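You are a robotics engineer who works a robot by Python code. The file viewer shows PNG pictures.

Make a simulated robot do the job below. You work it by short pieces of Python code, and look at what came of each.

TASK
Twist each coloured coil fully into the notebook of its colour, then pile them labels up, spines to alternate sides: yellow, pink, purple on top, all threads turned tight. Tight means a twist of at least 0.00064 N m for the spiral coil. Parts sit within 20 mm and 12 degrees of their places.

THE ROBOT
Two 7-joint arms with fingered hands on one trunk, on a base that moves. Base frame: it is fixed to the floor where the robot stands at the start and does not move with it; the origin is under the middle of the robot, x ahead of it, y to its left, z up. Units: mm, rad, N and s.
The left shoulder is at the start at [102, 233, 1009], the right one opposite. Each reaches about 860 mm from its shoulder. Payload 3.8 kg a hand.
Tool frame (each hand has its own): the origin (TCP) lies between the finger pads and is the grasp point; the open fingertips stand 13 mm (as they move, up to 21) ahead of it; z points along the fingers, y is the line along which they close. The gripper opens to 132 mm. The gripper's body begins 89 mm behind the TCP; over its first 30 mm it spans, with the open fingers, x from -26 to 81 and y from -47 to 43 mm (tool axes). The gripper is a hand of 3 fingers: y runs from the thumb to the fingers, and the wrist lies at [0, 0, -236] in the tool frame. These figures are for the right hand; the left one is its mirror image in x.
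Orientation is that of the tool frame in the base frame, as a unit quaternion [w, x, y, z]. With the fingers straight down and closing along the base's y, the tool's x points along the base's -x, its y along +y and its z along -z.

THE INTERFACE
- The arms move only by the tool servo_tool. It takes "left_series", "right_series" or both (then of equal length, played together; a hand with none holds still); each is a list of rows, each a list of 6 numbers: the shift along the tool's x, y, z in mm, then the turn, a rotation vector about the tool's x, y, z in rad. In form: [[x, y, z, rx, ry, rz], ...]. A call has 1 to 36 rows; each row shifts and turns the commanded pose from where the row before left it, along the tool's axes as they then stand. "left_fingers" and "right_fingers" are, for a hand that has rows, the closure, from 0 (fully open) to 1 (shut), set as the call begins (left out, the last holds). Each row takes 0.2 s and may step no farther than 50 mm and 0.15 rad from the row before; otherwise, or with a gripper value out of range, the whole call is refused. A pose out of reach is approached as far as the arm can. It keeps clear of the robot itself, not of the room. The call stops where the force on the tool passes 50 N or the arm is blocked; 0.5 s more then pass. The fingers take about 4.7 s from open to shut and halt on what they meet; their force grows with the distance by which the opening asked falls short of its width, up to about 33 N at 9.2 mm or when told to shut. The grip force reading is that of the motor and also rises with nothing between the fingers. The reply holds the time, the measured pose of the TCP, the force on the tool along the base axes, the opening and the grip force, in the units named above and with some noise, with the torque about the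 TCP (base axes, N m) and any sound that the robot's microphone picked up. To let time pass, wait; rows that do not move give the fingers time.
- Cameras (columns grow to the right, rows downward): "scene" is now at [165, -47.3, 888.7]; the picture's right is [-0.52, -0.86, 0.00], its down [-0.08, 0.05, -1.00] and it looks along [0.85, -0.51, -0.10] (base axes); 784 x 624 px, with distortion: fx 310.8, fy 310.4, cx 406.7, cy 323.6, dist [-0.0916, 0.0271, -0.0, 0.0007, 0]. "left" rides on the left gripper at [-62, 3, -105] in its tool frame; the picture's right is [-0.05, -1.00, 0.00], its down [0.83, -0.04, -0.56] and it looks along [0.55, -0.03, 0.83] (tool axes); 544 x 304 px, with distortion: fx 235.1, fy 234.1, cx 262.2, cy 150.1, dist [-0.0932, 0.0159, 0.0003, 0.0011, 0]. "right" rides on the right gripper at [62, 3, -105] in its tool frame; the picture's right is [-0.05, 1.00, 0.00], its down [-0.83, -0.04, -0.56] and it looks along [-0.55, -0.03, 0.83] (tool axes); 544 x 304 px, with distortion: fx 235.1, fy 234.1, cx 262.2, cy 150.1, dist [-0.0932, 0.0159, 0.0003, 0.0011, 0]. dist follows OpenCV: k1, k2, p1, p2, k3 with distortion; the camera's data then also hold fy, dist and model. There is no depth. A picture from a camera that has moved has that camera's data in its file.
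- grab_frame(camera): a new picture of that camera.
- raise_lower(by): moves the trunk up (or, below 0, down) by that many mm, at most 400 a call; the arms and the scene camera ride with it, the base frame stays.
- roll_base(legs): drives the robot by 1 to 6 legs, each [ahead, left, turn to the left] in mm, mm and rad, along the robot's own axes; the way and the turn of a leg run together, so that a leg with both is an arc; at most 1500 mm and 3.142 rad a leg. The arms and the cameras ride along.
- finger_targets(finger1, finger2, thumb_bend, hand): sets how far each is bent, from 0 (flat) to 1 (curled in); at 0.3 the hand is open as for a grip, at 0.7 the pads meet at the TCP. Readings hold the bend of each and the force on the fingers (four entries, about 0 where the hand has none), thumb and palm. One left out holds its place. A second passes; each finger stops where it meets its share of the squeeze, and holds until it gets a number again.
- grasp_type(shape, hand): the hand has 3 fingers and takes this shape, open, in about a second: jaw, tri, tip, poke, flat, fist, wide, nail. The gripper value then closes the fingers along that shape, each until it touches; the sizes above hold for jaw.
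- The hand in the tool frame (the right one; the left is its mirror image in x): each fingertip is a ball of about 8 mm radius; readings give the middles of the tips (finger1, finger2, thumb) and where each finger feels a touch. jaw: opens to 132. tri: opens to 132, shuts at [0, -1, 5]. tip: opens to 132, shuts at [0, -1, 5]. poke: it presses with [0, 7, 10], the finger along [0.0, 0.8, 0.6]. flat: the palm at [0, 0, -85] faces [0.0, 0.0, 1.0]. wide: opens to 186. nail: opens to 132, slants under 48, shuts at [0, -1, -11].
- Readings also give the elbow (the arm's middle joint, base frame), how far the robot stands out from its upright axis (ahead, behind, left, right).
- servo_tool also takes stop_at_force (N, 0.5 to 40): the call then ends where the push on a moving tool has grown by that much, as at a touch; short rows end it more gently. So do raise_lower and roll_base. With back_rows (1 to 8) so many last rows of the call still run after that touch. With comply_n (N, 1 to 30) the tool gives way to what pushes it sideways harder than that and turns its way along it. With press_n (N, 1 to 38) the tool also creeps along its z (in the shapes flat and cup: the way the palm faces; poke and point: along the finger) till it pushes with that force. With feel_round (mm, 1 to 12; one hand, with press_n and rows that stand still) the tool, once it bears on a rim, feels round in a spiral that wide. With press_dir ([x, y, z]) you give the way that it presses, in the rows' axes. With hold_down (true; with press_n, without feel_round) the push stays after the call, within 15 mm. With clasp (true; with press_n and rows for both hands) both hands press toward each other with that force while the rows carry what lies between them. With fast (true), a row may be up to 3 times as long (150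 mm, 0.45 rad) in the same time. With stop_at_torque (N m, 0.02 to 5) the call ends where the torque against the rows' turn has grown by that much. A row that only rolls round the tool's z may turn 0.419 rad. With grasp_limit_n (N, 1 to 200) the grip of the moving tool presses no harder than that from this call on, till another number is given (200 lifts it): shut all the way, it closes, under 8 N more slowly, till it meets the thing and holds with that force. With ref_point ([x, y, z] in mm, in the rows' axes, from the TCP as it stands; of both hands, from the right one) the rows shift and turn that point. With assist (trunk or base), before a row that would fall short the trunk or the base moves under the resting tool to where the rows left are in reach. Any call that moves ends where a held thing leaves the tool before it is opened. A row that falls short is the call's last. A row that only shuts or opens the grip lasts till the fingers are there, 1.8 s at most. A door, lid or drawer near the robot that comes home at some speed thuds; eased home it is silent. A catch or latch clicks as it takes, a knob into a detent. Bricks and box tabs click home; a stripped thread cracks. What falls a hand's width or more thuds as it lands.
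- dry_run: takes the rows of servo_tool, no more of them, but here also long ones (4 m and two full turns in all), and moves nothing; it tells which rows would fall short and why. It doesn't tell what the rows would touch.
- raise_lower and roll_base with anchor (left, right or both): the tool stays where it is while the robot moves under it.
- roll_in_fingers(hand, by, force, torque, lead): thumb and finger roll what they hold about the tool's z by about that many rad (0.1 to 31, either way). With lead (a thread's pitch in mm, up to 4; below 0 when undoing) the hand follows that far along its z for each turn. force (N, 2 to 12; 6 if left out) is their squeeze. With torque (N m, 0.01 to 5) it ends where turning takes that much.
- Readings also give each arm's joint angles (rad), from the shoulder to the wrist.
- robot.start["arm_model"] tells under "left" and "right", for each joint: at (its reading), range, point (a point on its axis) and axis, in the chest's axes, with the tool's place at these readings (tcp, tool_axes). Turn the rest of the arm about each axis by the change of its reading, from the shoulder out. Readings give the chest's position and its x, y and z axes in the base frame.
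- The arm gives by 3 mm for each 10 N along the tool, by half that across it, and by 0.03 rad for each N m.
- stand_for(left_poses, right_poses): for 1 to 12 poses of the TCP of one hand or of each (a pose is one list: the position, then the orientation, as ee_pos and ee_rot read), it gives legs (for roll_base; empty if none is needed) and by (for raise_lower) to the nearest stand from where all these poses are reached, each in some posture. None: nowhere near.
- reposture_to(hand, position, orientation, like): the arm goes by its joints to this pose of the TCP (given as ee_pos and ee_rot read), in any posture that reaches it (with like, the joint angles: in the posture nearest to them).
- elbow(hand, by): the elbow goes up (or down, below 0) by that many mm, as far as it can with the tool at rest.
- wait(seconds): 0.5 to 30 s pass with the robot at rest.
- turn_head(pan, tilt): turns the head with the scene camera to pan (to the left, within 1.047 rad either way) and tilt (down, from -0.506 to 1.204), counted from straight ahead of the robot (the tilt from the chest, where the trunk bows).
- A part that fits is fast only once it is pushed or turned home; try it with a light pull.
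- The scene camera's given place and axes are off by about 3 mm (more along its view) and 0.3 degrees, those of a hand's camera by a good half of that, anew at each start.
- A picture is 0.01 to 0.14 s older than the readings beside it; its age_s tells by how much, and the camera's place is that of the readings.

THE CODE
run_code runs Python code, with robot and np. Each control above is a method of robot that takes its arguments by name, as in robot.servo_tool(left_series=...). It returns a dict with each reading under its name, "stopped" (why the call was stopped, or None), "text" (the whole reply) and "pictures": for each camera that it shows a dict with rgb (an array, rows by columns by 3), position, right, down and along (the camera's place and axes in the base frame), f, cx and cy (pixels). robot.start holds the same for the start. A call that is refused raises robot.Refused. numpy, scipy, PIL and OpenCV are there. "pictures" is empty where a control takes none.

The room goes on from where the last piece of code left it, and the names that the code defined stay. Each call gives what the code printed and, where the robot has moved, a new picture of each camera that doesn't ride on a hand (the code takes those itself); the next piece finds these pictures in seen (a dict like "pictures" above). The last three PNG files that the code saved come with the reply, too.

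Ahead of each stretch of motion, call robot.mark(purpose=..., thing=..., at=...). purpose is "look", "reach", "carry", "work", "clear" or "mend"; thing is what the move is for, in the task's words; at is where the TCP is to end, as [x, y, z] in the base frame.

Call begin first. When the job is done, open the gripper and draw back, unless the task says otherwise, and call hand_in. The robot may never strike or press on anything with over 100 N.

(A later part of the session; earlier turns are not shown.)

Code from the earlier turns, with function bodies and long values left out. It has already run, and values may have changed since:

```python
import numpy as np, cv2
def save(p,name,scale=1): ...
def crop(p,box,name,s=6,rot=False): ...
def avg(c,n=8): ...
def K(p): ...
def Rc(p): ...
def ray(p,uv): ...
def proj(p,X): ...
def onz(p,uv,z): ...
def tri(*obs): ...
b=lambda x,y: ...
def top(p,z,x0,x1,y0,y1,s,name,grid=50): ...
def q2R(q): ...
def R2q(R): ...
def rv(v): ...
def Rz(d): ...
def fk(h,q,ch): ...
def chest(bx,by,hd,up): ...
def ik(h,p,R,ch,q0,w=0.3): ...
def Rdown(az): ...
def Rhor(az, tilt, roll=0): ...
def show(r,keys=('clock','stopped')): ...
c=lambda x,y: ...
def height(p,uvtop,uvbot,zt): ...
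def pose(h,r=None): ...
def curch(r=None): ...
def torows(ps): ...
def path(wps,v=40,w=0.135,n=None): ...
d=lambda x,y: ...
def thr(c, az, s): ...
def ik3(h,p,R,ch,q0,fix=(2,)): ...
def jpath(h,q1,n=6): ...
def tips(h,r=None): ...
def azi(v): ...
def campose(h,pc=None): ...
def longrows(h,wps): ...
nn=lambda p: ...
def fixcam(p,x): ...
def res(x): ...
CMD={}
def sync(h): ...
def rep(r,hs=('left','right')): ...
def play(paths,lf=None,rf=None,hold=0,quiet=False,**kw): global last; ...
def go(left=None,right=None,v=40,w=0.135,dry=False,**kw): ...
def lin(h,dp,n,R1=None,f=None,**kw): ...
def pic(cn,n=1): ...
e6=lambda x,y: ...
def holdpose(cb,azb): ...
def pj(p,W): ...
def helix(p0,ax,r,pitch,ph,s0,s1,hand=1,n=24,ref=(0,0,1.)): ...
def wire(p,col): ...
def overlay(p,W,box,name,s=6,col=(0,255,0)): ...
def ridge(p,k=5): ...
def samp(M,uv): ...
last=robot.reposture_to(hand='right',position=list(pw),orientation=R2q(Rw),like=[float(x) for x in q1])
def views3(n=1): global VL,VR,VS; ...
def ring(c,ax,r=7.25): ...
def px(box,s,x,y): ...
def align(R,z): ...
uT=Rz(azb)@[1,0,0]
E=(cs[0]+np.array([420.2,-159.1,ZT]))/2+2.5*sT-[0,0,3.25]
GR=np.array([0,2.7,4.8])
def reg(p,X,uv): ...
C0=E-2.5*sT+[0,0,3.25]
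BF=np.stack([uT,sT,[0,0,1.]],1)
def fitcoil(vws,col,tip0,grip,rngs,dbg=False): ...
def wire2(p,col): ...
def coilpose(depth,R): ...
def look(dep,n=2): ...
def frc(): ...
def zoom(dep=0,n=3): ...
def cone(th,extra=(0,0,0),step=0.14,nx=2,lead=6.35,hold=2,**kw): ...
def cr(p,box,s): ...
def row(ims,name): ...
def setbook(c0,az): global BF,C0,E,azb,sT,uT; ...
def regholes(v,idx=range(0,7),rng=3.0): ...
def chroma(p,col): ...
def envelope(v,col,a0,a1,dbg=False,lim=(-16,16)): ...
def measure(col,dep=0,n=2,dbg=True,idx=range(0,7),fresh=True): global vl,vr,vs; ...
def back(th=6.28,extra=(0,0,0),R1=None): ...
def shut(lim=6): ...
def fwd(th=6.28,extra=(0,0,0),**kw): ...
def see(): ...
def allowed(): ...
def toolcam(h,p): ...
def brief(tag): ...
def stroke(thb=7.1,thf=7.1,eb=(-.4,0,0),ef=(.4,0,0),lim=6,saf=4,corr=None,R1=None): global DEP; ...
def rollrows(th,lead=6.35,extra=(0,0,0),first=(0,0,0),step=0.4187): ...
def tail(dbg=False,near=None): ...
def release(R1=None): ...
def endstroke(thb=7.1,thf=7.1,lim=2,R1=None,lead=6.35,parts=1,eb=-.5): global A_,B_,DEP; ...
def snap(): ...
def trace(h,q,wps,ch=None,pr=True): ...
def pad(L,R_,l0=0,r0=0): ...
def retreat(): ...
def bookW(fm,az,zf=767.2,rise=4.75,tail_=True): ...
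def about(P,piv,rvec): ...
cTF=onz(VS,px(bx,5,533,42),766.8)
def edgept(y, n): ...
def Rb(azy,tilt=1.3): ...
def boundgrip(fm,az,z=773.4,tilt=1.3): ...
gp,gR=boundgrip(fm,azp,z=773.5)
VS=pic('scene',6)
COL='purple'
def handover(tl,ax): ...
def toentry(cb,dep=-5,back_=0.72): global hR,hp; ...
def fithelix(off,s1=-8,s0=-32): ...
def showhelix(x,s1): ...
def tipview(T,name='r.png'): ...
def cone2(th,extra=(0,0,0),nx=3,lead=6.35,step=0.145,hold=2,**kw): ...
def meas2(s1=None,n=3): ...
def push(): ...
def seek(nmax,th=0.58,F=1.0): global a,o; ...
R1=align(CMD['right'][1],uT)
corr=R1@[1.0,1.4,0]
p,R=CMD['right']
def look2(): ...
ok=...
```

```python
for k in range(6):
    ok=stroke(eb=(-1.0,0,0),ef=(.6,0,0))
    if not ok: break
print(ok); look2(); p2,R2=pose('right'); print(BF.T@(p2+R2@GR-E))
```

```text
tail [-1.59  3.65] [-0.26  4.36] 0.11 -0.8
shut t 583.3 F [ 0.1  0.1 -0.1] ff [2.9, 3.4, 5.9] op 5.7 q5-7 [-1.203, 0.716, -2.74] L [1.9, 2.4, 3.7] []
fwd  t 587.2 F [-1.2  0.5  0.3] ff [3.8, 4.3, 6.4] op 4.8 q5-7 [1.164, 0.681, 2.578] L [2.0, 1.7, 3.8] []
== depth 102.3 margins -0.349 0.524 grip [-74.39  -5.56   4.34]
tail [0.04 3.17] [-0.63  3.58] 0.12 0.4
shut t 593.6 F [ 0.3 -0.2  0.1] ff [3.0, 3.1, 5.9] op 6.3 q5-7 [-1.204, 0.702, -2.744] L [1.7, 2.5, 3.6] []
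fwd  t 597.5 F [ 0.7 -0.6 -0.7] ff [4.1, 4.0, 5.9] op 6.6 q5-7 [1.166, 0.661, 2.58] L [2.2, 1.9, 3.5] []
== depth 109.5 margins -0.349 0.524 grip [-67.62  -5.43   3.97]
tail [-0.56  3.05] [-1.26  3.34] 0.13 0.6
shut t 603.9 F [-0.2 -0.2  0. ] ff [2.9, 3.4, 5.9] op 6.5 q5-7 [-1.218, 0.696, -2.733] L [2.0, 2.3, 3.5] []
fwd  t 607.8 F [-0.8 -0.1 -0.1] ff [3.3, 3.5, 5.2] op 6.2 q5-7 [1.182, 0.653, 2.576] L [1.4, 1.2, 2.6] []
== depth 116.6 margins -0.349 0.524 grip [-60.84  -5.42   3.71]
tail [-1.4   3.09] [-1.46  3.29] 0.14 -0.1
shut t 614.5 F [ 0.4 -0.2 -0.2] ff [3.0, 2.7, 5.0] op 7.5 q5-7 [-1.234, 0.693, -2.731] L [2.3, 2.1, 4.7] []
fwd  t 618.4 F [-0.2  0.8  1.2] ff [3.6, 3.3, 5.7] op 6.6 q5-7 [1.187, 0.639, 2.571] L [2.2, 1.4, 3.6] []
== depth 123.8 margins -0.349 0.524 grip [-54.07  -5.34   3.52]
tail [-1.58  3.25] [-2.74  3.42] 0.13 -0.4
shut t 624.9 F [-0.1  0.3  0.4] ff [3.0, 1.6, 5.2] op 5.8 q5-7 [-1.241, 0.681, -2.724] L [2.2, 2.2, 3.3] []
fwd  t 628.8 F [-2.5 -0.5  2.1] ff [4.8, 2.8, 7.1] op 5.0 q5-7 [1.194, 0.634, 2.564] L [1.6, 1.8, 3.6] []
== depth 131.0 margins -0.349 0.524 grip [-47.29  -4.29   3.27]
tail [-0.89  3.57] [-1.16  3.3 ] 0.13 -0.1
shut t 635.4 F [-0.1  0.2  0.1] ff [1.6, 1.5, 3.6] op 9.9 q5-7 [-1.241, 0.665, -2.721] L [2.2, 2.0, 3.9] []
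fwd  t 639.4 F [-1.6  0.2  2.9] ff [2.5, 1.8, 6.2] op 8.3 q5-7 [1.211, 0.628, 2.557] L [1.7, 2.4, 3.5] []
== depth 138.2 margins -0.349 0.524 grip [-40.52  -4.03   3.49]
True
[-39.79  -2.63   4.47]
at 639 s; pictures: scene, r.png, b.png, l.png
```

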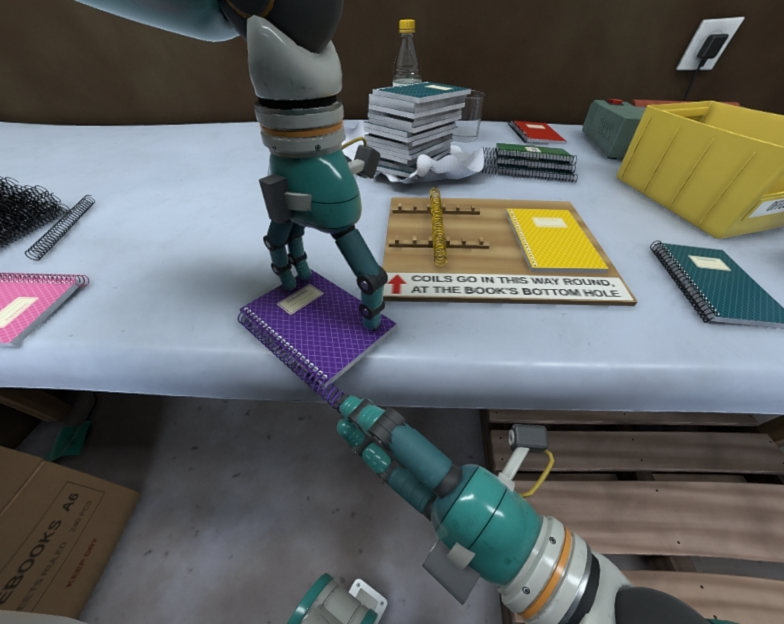

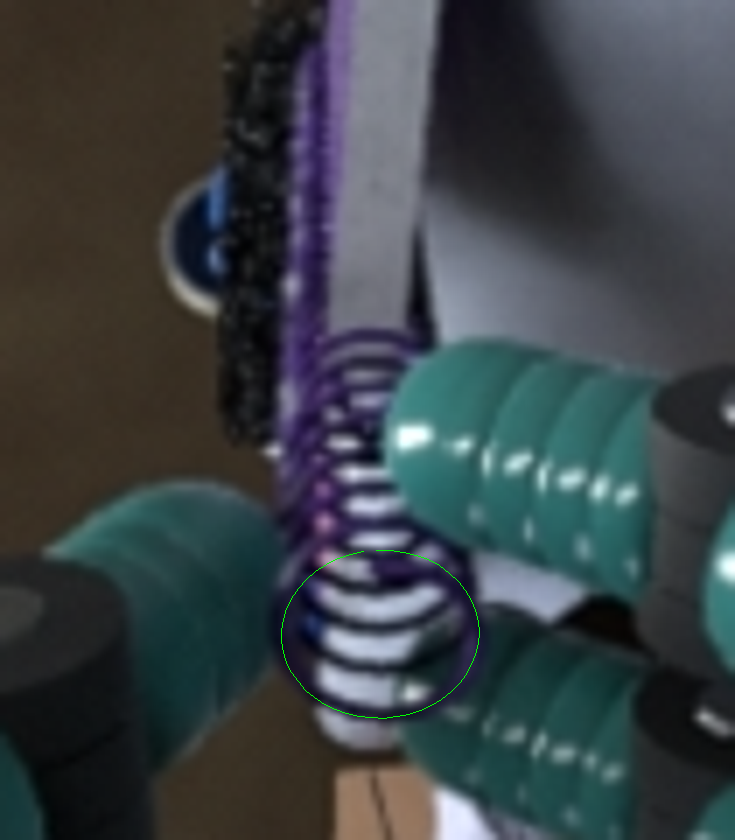

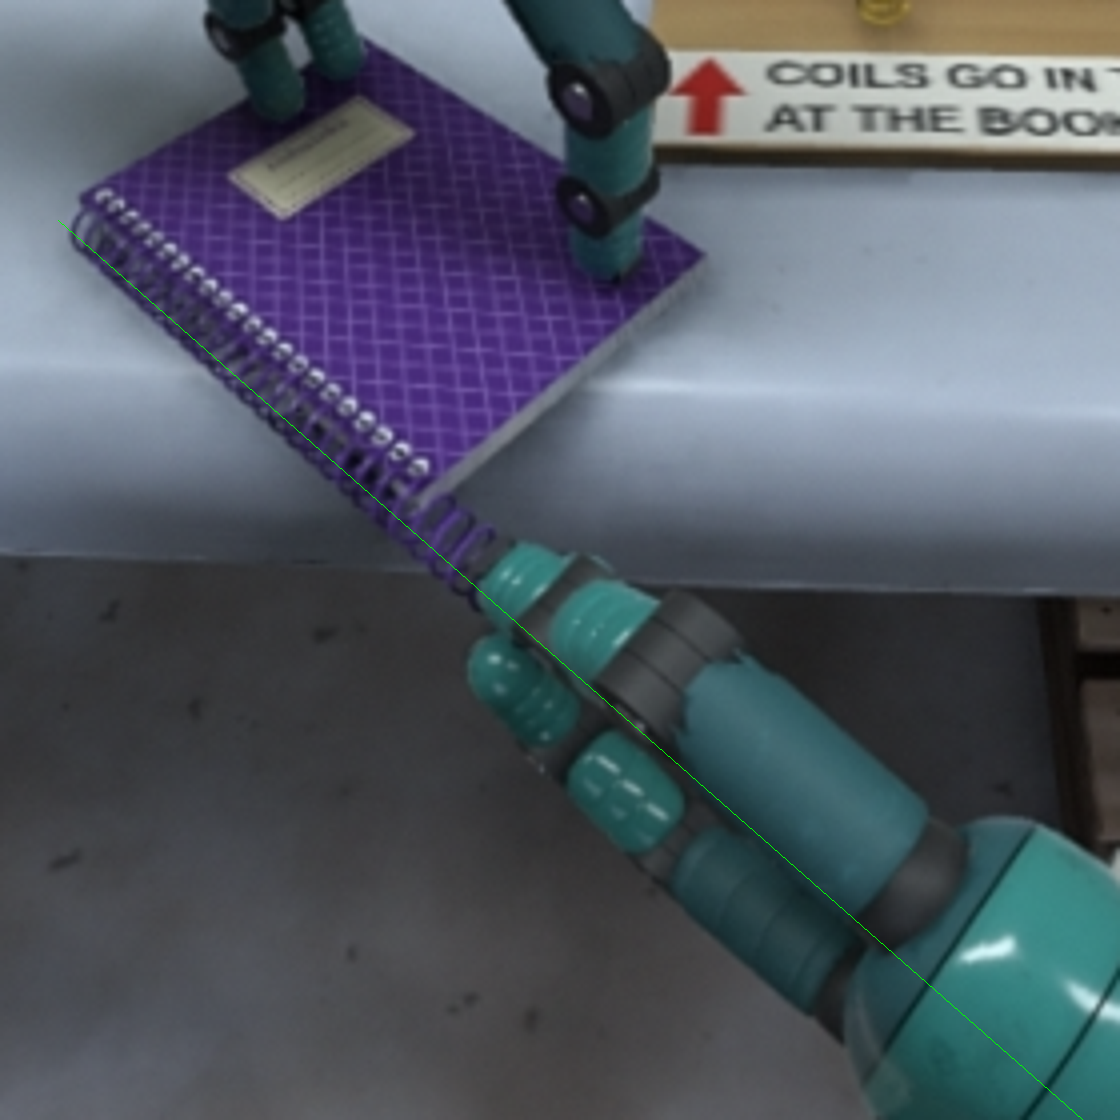

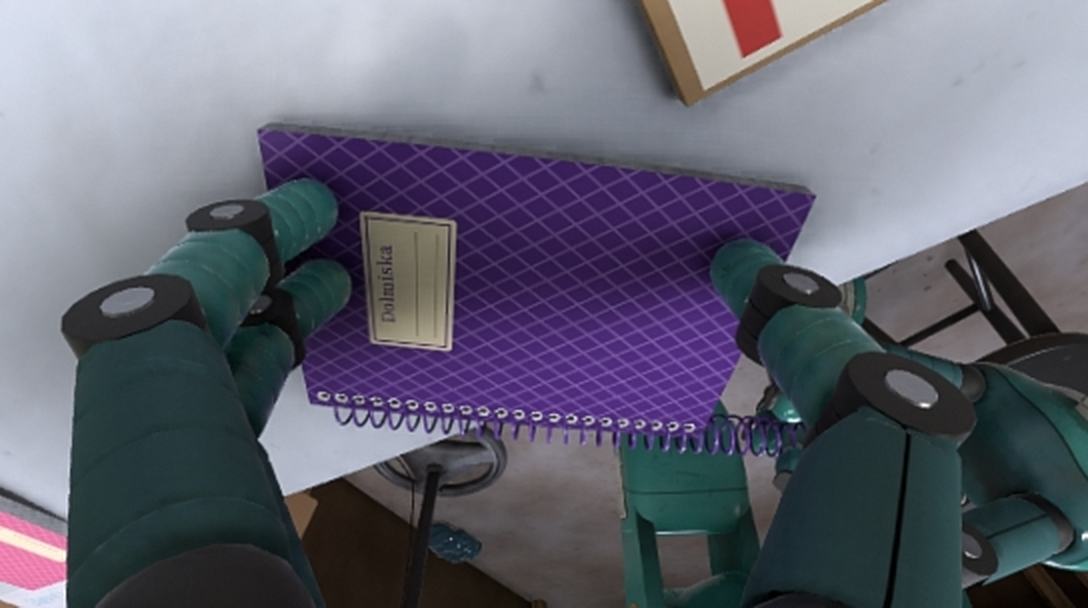

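```python
ok=stroke(eb=(-1.0,0,0.5),ef=(.3,0,0))
if ok: ok=endstroke(lim=1.5,parts=1,eb=-.8)
print(ok); VL=pic('left',3); crop(VL,(135,180,205,225),'c.png',14)
```

```text
tail [-0.52  4.09] [-0.59  2.95] 0.12 0.0
shut t 646.2 F [-0.1 -0.2  0.1] ff [1.9, 2.7, 3.9] op 8.0 q5-7 [-1.264, 0.658, -2.705] L [2.6, 1.5, 3.4] []
fwd  t 650.1 F [ 0.  -0.4 -0.4] ff [3.9, 3.4, 4.8] op 6.1 q5-7 [1.203, 0.613, 2.557] L [2.6, 1.7, 3.5] []
== depth 145.3 margins -0.349 0.524 grip [-34.04  -3.92   5.01]
tail [0.15 3.83] [0.37 5.09] 0.11 -0.6
shut t 656.6 F [-0.2  0.   0. ] ff [1.5, 0.7, 2.1] op 7.2 q5-7 [-1.262, 0.653, -2.717] L [2.5, 2.1, 3.1] []
fwd  t 660.5 F [-0.8 -1.9  3.2] ff [2.0, 0.2, 3.3] op 7.8 q5-7 [1.215, 0.599, 2.546] L [1.3, 2.9, 3.8] []
moment [-0.02  0.02  0.03]
True
at 661 s; pictures: scene, a.png, b.png, c.png
```

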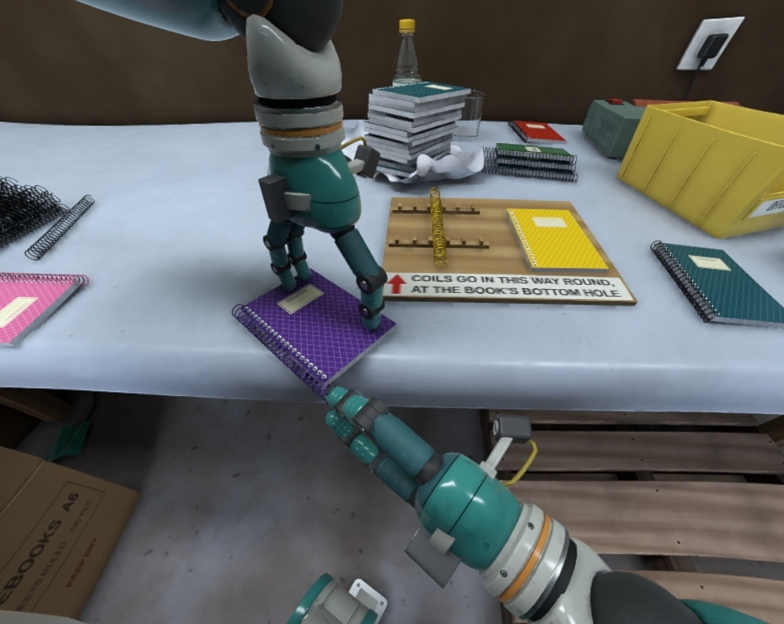

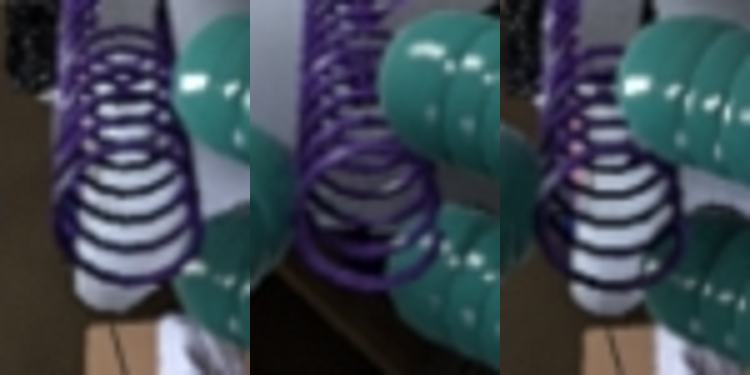

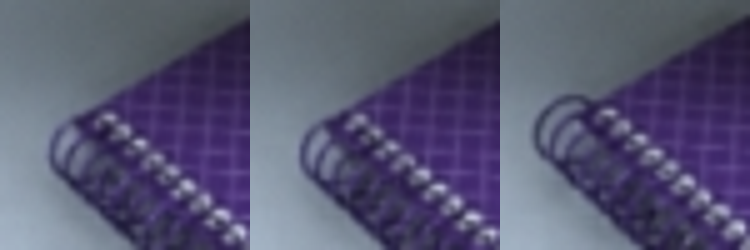

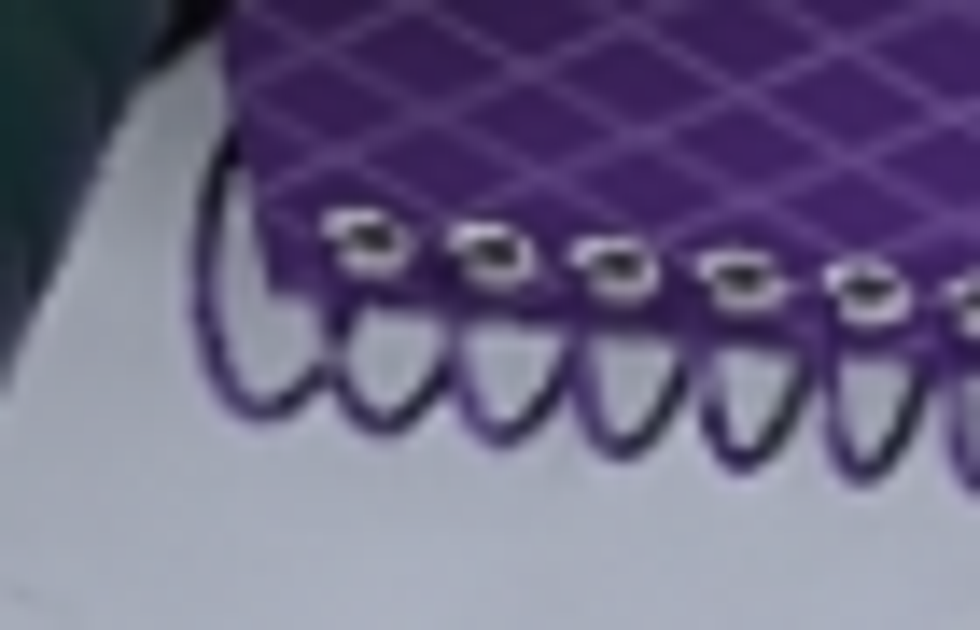

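```python
def finish(th1=2.5,th2=1.67,thb=5.0,lim=1.5):
    ok,corr=release()
    ok=ok and play({'right':rollrows(-thb,0,(-.5,0,0),corr)},quiet=True)
    p,R=CMD['right']; ok=ok and play({'right':[(p,R)]*2},rf=1.0,grasp_limit_n=lim,quiet=True); brief('shut'); S=[snap()]
    for th,ld in ((th1,6.35),(th2,2)):
        ok=ok and play({'right':rollrows(th,ld)},quiet=True,stop_at_force=4); brief('fwd '); S.append(snap())
    row([s[0].resize((400,600)) for s in S],'a.png'); row([s[1] for s in S],'b.png'); print(allowed()); return ok
print(finish(thb=5.4))
```

```text
tail [0.89 3.29] [0.4  3.54] 0.11 -0.6
shut t 666.0 F [0.1 0.2 0.2] ff [2.0, 1.1, 2.6] op 6.7 q5-7 [-0.848, 0.412, -1.258] L [2.1, 1.9, 3.7] []
fwd  t 668.3 F [-0.3  0.6  0.2] ff [1.5, 2.4, 2.6] op 6.7 q5-7 [0.262, 0.323, 0.328] L [2.0, 2.6, 3.1] []
fwd  t 669.6 F [ 1.4 -0.4  1.7] ff [3.8, 2.6, 2.6] op 5.9 q5-7 [0.934, 0.442, 1.477] L [1.8, 2.8, 3.2] []
(1.745, -6.109)
True
at 670 s; pictures: scene, a.png, b.png
```

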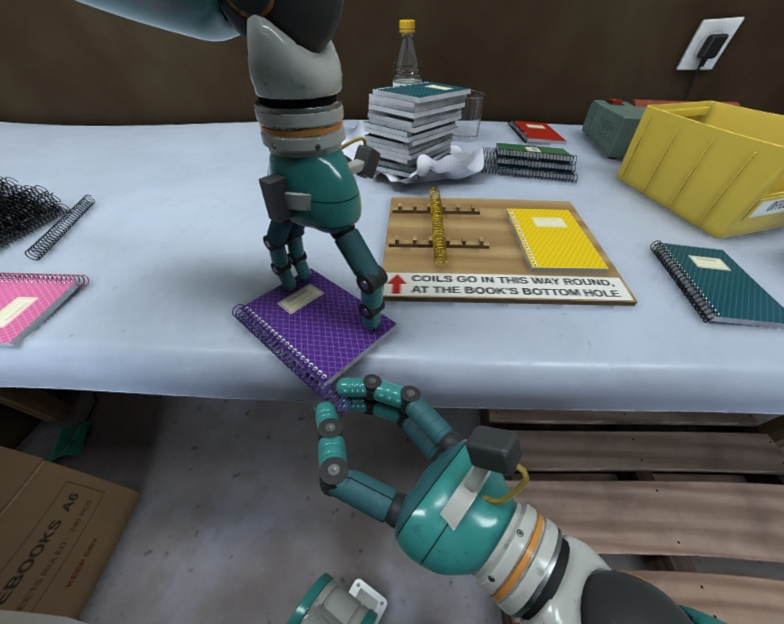

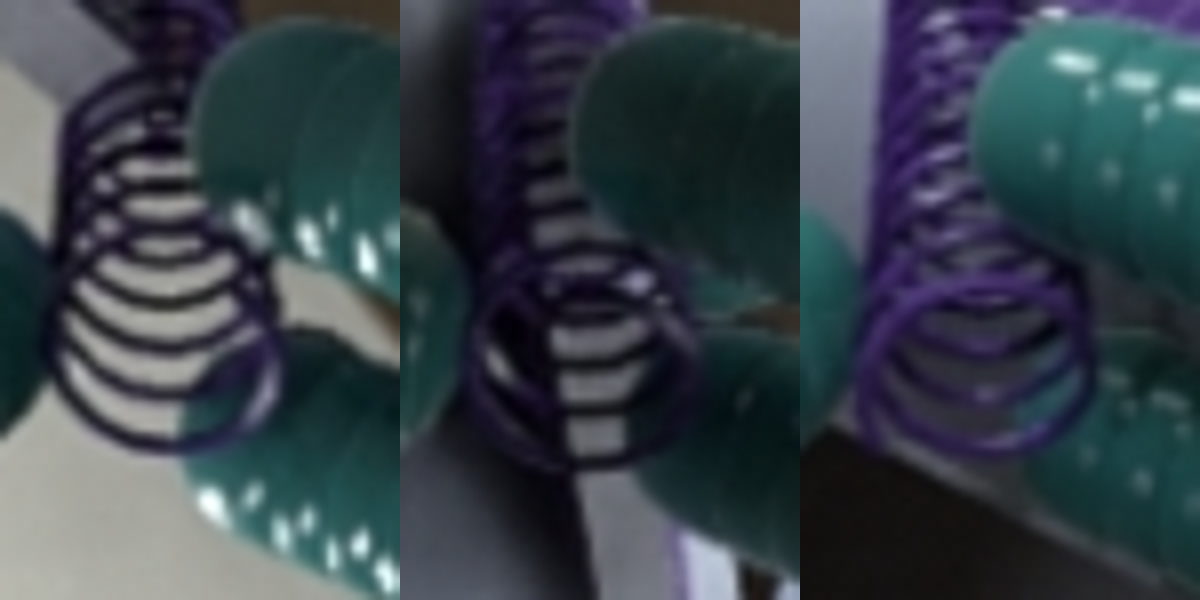

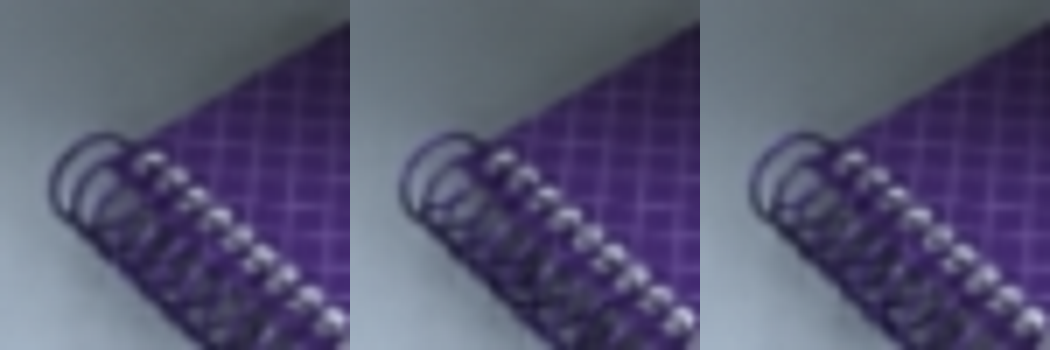

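```python
views3(3); PUR_TIGHT=(VS,VL); save(VL,'l.png',3); crop(VS,(220,250,420,430),'c.png',5)
```

```text
at 670 s; pictures: l.png, c.png
```

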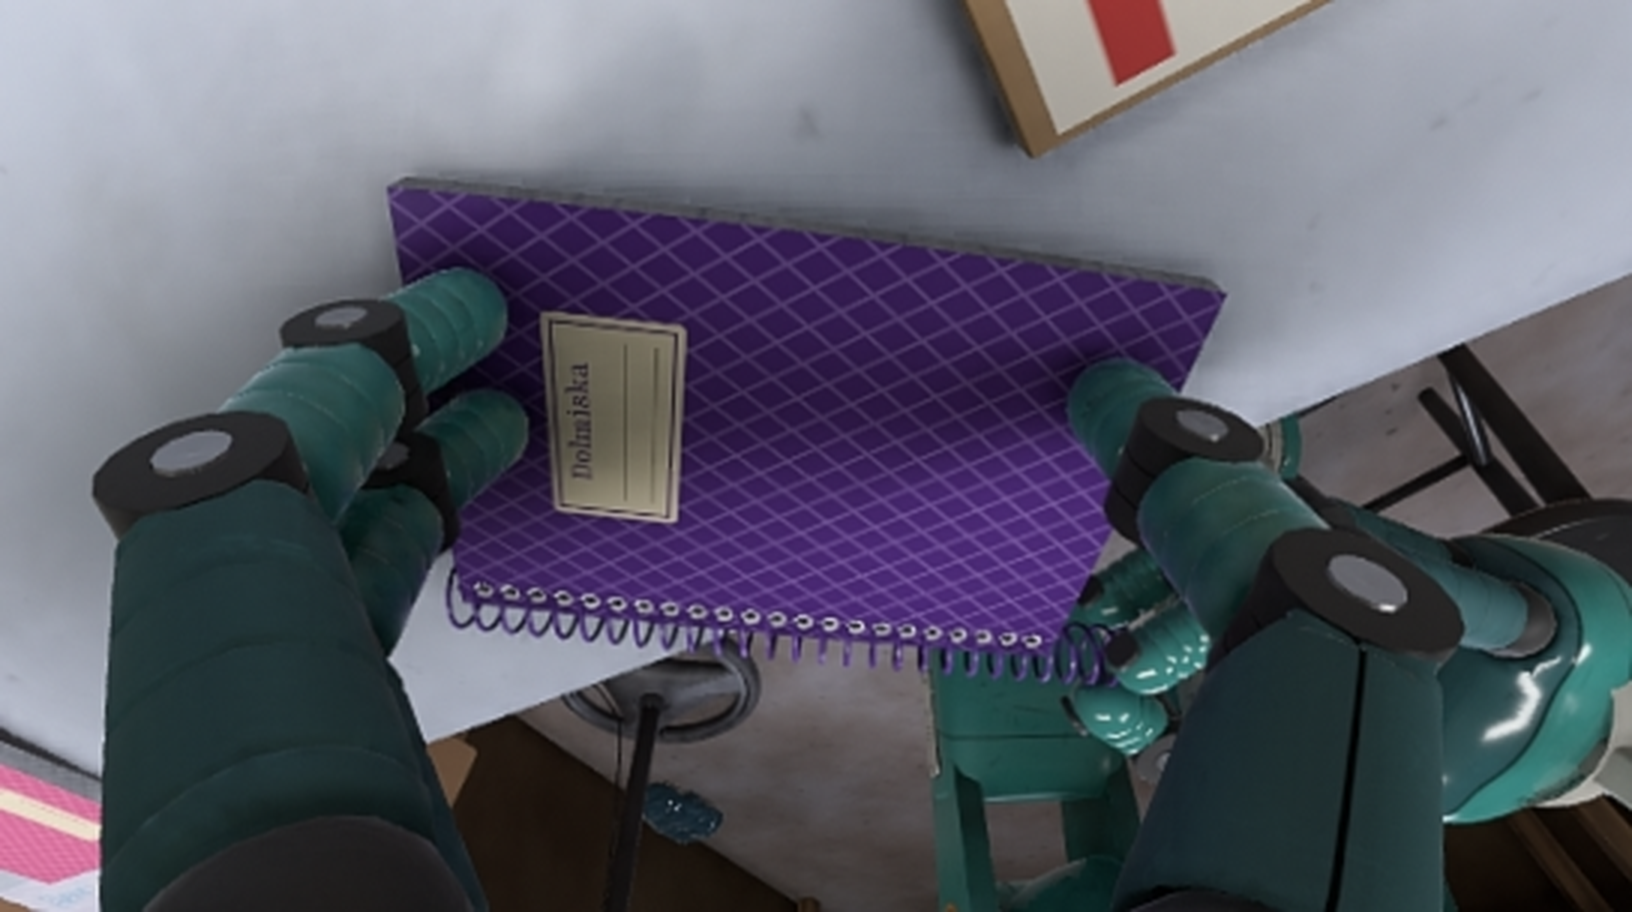

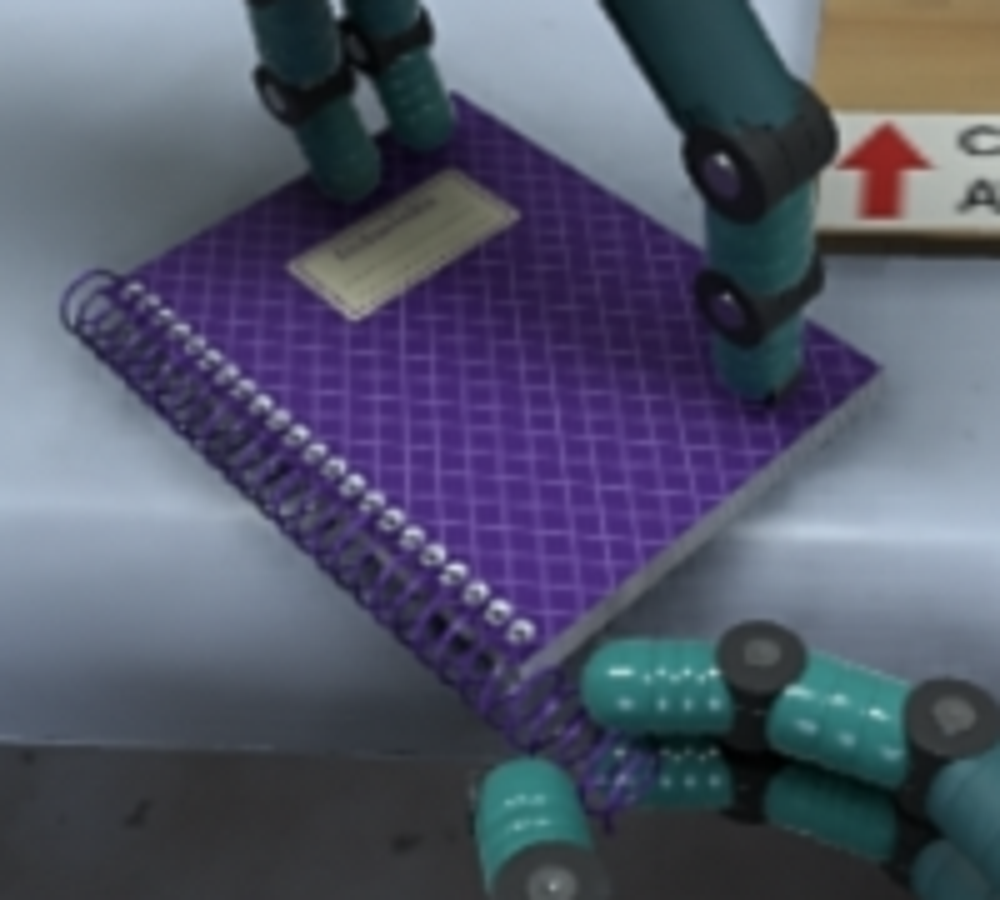

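```python
bx=(220,250,420,430)
for nm,a_,b_ in [('TF',(388,186),(455,92)),('BF',(1227,294),(884,367)),('H1',(1033,640),(521,630))]:
    X,e=tri((VL,d(*a_)),(VS,px(bx,5,*b_))); print(nm,X,e,nn(X)); globals()['c'+nm]=X
fm=(cTF+cBF)/2; azp=azi(cTF-cBF); print(fm,azp)
def letgo(fm,azp,PR):
    global gp,gR
    gp,gR=boundgrip(fm,azp,z=773.2)
    pl_,Rl_=CMD['left']; PL=path([CMD['left'],(pl_+[0,0,18],Rl_),(gp+[0,0,27],gR)],v=14); PP=pad(PL,PR,l0=1)
    t=robot.dry_run(**{h+'_series':torows(x) for h,x in PP.items()})['text']; print(t)
    if 'every row is in reach' not in t: return False
    robot.mark(purpose='clear',thing=COL+' coil',at=[float(x) for x in PR[-1][0]])
    p,R=CMD['right']; ok=play({'right':[(p,R)]*3},rf=0.78,grasp_limit_n=8,quiet=True); brief('open')
    robot.mark(purpose='reach',thing=COL+' notebook',at=[float(x) for x in gp])
    ok=ok and play(PP); sync('left'); sync('right'); return ok
sync('right'); ok=letgo(fm,azp,retreat())
views3(3); overlay(VL,bookW(fm,azp),(130,0,420,250),'l.png',4); overlay(VS,bookW(fm,azp),(220,250,420,430),'c.png',5); PUR_REF=(VL,VS)
```

```text
TF [583.46 -82.25 765.97] [1.1, 1.1] 152.4755676806667
BF [ 511.21 -208.68  766.99] [0.5, 0.5] 63.4918154168908
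H1 [ 433.9  -158.04  771.48] [0.8, 0.8] -6.107602351140031
[ 547.34 -145.46  766.48] 60.253584720110524
roll back -5.107757459364988 -5.0166
every row is in reach
left fingertips at the last pose, as now bent (base frame): [[456.0, -80.0, 795.0], [444.0, -101.0, 795.0], [549.0, -148.0, 793.0]]
right fingertips at the last pose, as now bent (base frame): [[444.0, -330.0, 833.0], [424.0, -319.0, 828.0], [430.0, -324.0, 855.0]]
open t 670.9 F [ 0.1 -0.4  0.5] ff [0.0, 0.1, 0.1] op 28.9 q5-7 [0.932, 0.443, 1.478] L [2.0, 2.7, 3.1] []
t 676.1 ["left joints allow a turn about the tool's z of: [4.189, -2.094]", "right joints allow a turn about the tool's z of: [6.283, -1.396]"]
  left ee_pos: [498.0, -117.8, 799.5]; wrist_force: [-0.3, 1.0, 0.0]; moment: [0.03, -0.01, 0.02]; opening: 98.7; grip_force: 0.0; bend: [0.4, 0.4, 0.4]; finger forces: [0.0, 0.0, 0.0, 0.1, 0.1, 0.0]; fingertips: [[-12.3, 56.9, 6.1], [11.7, 57.5, 5.9], [0.0, -57.9, 5.5]]; joint angles: [0.763, 1.237, -0.897, 2.358, -1.991, 1.511, 1.121]; elbow: [500.1, 176.1, 1069.1]
   meas-cmd [-1.78  1.64 -0.7 ] [-0.13  0.5  -0.35]
  right ee_pos: [429.6, -328.2, 840.5]; wrist_force: [0.1, -0.2, 0.1]; moment: [-0.03, -0.04, -0.01]; opening: 28.9; grip_force: 0.1; bend: [0.61, 0.61, 0.61]; finger forces: [0.0, 0.0, 0.1, 0.1, 0.0, 0.0]; fingertips: [[11.7, 22.7, 6.0], [-11.9, 23.2, 5.3], [-0.7, -24.3, 4.4]]; joint angles: [0.283, 0.642, -0.691, 1.892, -0.972, 0.639, -1.826]; elbow: [35.5, -638.1, 892.4]
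   meas-cmd [-0.4   0.72 -1.5 ] [-0.02  0.32  0.16]
at 676 s; pictures: scene, l.png, c.png
```

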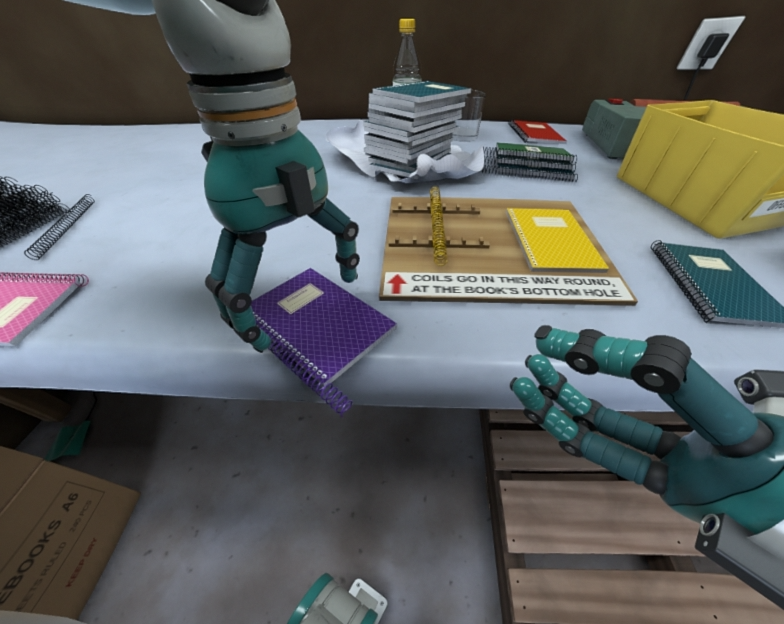

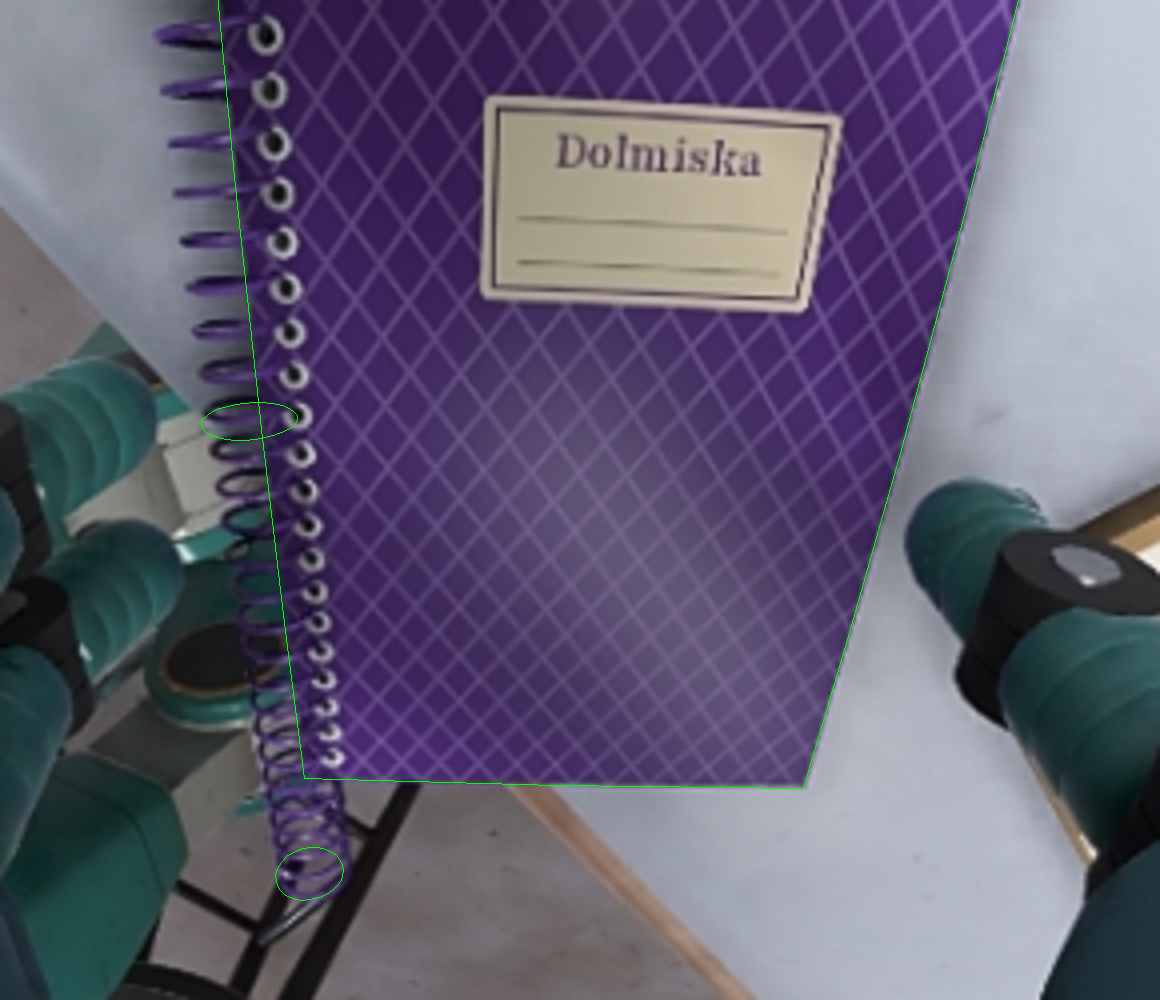

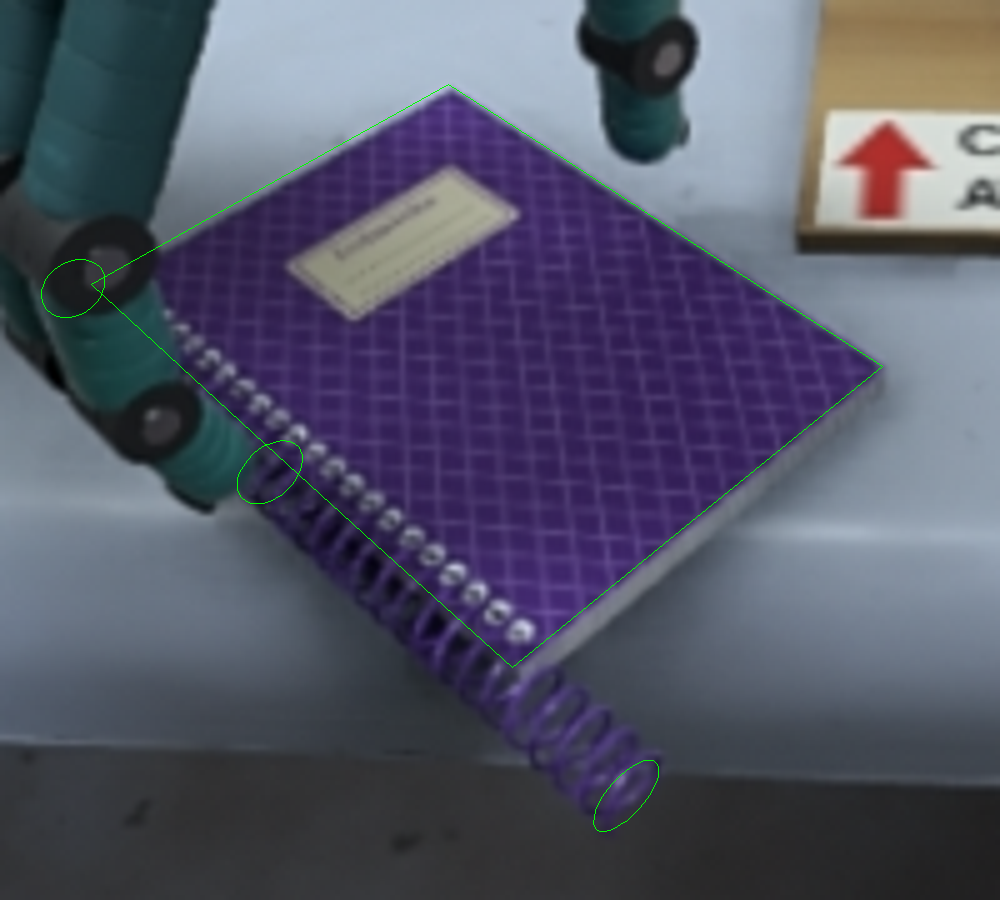

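```python
def cage(fm,azp):
    gp,gR=boundgrip(fm+Rz(azp)@[0,-1.0,0],azp,z=773.3); p,R=CMD['left']
    ok=play({'left':[(p,R)]+[(gp+[0,0,dz],gR) for dz in (23,17,10,4,1,0)]},lf=0.385,hold=2,grasp_limit_n=8); print(tips('left'))
    ff=last['left_finger forces']
    if not ok or max(ff[:2])>1 or ff[4]>4: return False
    return lin('left',[0,0,0],1,f=0.455,grasp_limit_n=8)
T1=edgept(84,73); z=773.6
wp=[(np.array([512,-95,z]),Rb(149,2.4)),(np.array([545,-20,z]),Rb(105,2.4)),(np.array([540,50,z]),Rb(45,2.4)),(np.r_[edgept(78,106)[:2],z],Rb(5,2.4))]
go(left=[(gp,gR)]+wp+[(T1,Rb(2,1.8))],dry=True)
ok=cage(fm,azp); PUR_IN0=pic('left',3); save(PUR_IN0,'a.png',2)
```

```text
22 every row is in reach
left fingertips at the last pose, as now bent (base frame): [[538.0, 74.0, 770.0], [537.0, 98.0, 769.0], [422.0, 82.0, 767.0]]
t 678.0 ["left joints allow a turn about the tool's z of: [4.363, -2.269]"]
  left ee_pos: [501.3, -120.3, 774.0]; wrist_force: [-0.1, 0.3, 1.1]; mean force: [-0.37, 0.61, 2.45]; moment: [-0.04, -0.06, -0.01]; opening: 114.5; grip_force: 0.0; bend: [0.35, 0.36, 0.36]; finger forces: [0.0, 0.0, 0.0, 0.0, 1.1, 0.0]; fingertips: [[-11.3, 65.2, 5.0], [11.8, 64.2, 5.9], [-0.4, -65.9, 4.5]]; touch: [-, -, [0.2, -70.0, 12.4]]; joint angles: [0.745, 1.208, -0.949, 2.314, -2.07, 1.471, 1.121]; elbow: [497.2, 176.5, 1056.1]
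   meas-cmd [ 0.65 -0.36  0.7 ] [-0.18 -0.33  0.26]
[[ 450.05  -78.33  770.05]
 [ 439.53  -98.93  769.13]
 [ 558.79 -152.35  768.44]]
t 679.9 ["left joints allow a turn about the tool's z of: [4.363, -2.269]"]
  left ee_pos: [501.5, -120.6, 773.6]; wrist_force: [0.3, -0.3, 1.0]; mean force: [0.23, -0.28, 2.47]; moment: [-0.03, -0.05, -0.01]; opening: 102.9; grip_force: 0.0; bend: [0.39, 0.39, 0.39]; finger forces: [0.8, 0.9, 0.0, 0.0, 2.8, 0.0]; fingertips: [[-12.1, 60.7, 4.7], [12.4, 60.3, 5.3], [-0.1, -63.5, 4.1]]; touch: [[-12.1, 53.7, 4.5], [10.4, 52.5, 3.2], [0.1, -60.4, 7.4]]; joint angles: [0.745, 1.206, -0.949, 2.313, -2.07, 1.471, 1.119]; elbow: [497.2, 176.5, 1056.1]
   meas-cmd [ 0.85 -0.66  0.3 ] [-0.18 -0.33  0.16]
at 680 s; pictures: scene, a.png
```

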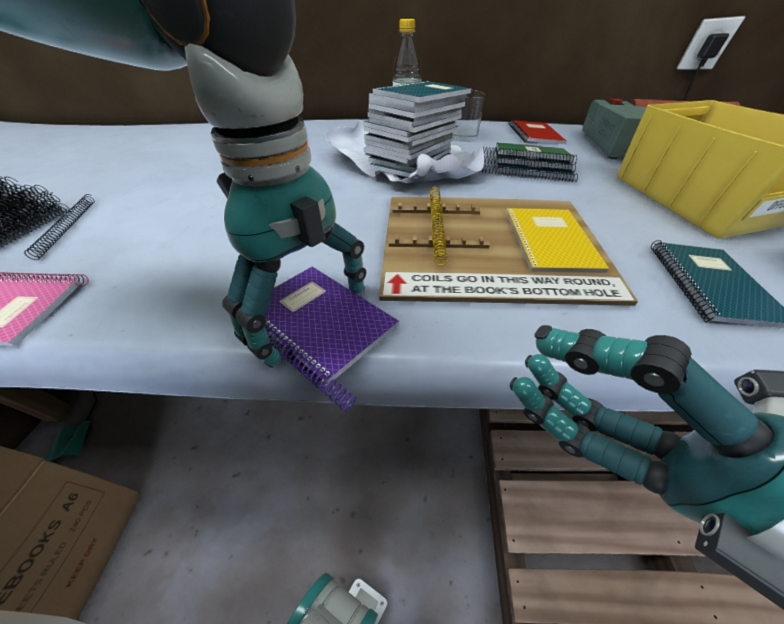

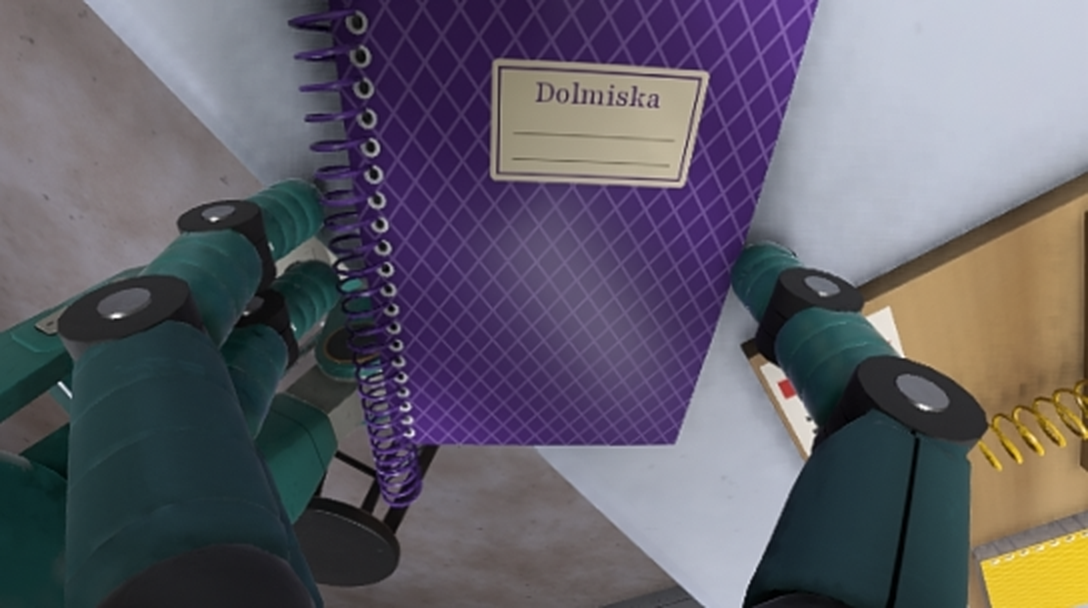

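```python
robot.mark(purpose='carry',thing='purple notebook',at=[float(x) for x in T1])
p,R=CMD['left']; z=p[2]+1.0
wp=[(np.array([p[0]+2,p[1]+4,z]),Rb(azp+90,2.4)),(np.array([516,-92,z]),Rb(148,2.4)),(np.array([545,-20,z]),Rb(105,2.4)),(np.array([542,48,z]),Rb(45,2.4)),(np.r_[edgept(76,106)[:2],z],Rb(5,2.4))]
ok=go(left=wp,v=22,press_n=2,lf=0.485,grasp_limit_n=4)
if ok and last['left_opening']>99 and last['left_finger forces'][0]>0.7:
    p,R=CMD['left']; T1[2]=p[2]-0.2; M=(p+T1)/2+[0,0,0.5]
    ok=go(left=[(M,Rb(3,2.4)),(T1,Rb(2,1.8))],v=14,hold=2); print(tips('left'))
views3(1); save(VL,'l.png',2); crop(VS,(0,220,260,400),'c.png',4)
```

```text
t 684.6 ["left joints allow a turn about the tool's z of: [1.222, -4.712]"]
  left ee_pos: [515.3, 75.8, 775.0]; wrist_force: [0.3, -0.3, 1.5]; moment: [-0.04, 0.06, -0.03]; opening: 102.2; grip_force: 4.0; bend: [0.39, 0.39, 0.39]; finger forces: [2.1, 2.3, 0.1, 0.0, 4.3, 0.1]; fingertips: [[-12.1, 60.7, 4.7], [12.1, 59.1, 4.9], [0.2, -60.9, 2.7]]; touch: [[-12.6, 52.6, 4.0], [10.0, 53.0, 4.5], [-0.5, -55.1, 6.0]]; joint angles: [0.482, 1.887, -1.091, 2.318, -2.021, 0.747, -1.747]; elbow: [418.8, 253.3, 1234.9]
   meas-cmd [-0.33  0.01  0.2 ] [-0.07 -0.   -0.06]
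t 686.0 ["left joints allow a turn about the tool's z of: [1.222, -4.712]"]
  left ee_pos: [479.1, 83.3, 776.2]; wrist_force: [0.3, -0.8, 2.2]; mean force: [0.64, -0.53, 1.39]; moment: [0.0, 0.13, 0.05]; opening: 102.1; grip_force: 3.7; bend: [0.39, 0.39, 0.39]; finger forces: [1.8, 2.0, 0.0, 0.0, 3.9, 0.0]; fingertips: [[-11.9, 59.4, 5.4], [12.1, 59.1, 4.9], [0.6, -60.7, 3.9]]; touch: [[-11.9, 53.0, 4.7], [11.0, 52.8, 3.9], [0.4, -54.7, 7.6]]; joint angles: [0.414, 1.943, -1.131, 2.405, -2.159, 0.681, -1.695]; elbow: [408.3, 252.9, 1252.7]
   meas-cmd [-1.  -0.7  1.6] [ 0.05 -0.06  0.11]
[[539.04  73.6  772.73]
 [537.84  97.57 773.24]
 [418.58  81.68 770.33]]
at 686 s; pictures: scene, l.png, c.png
```

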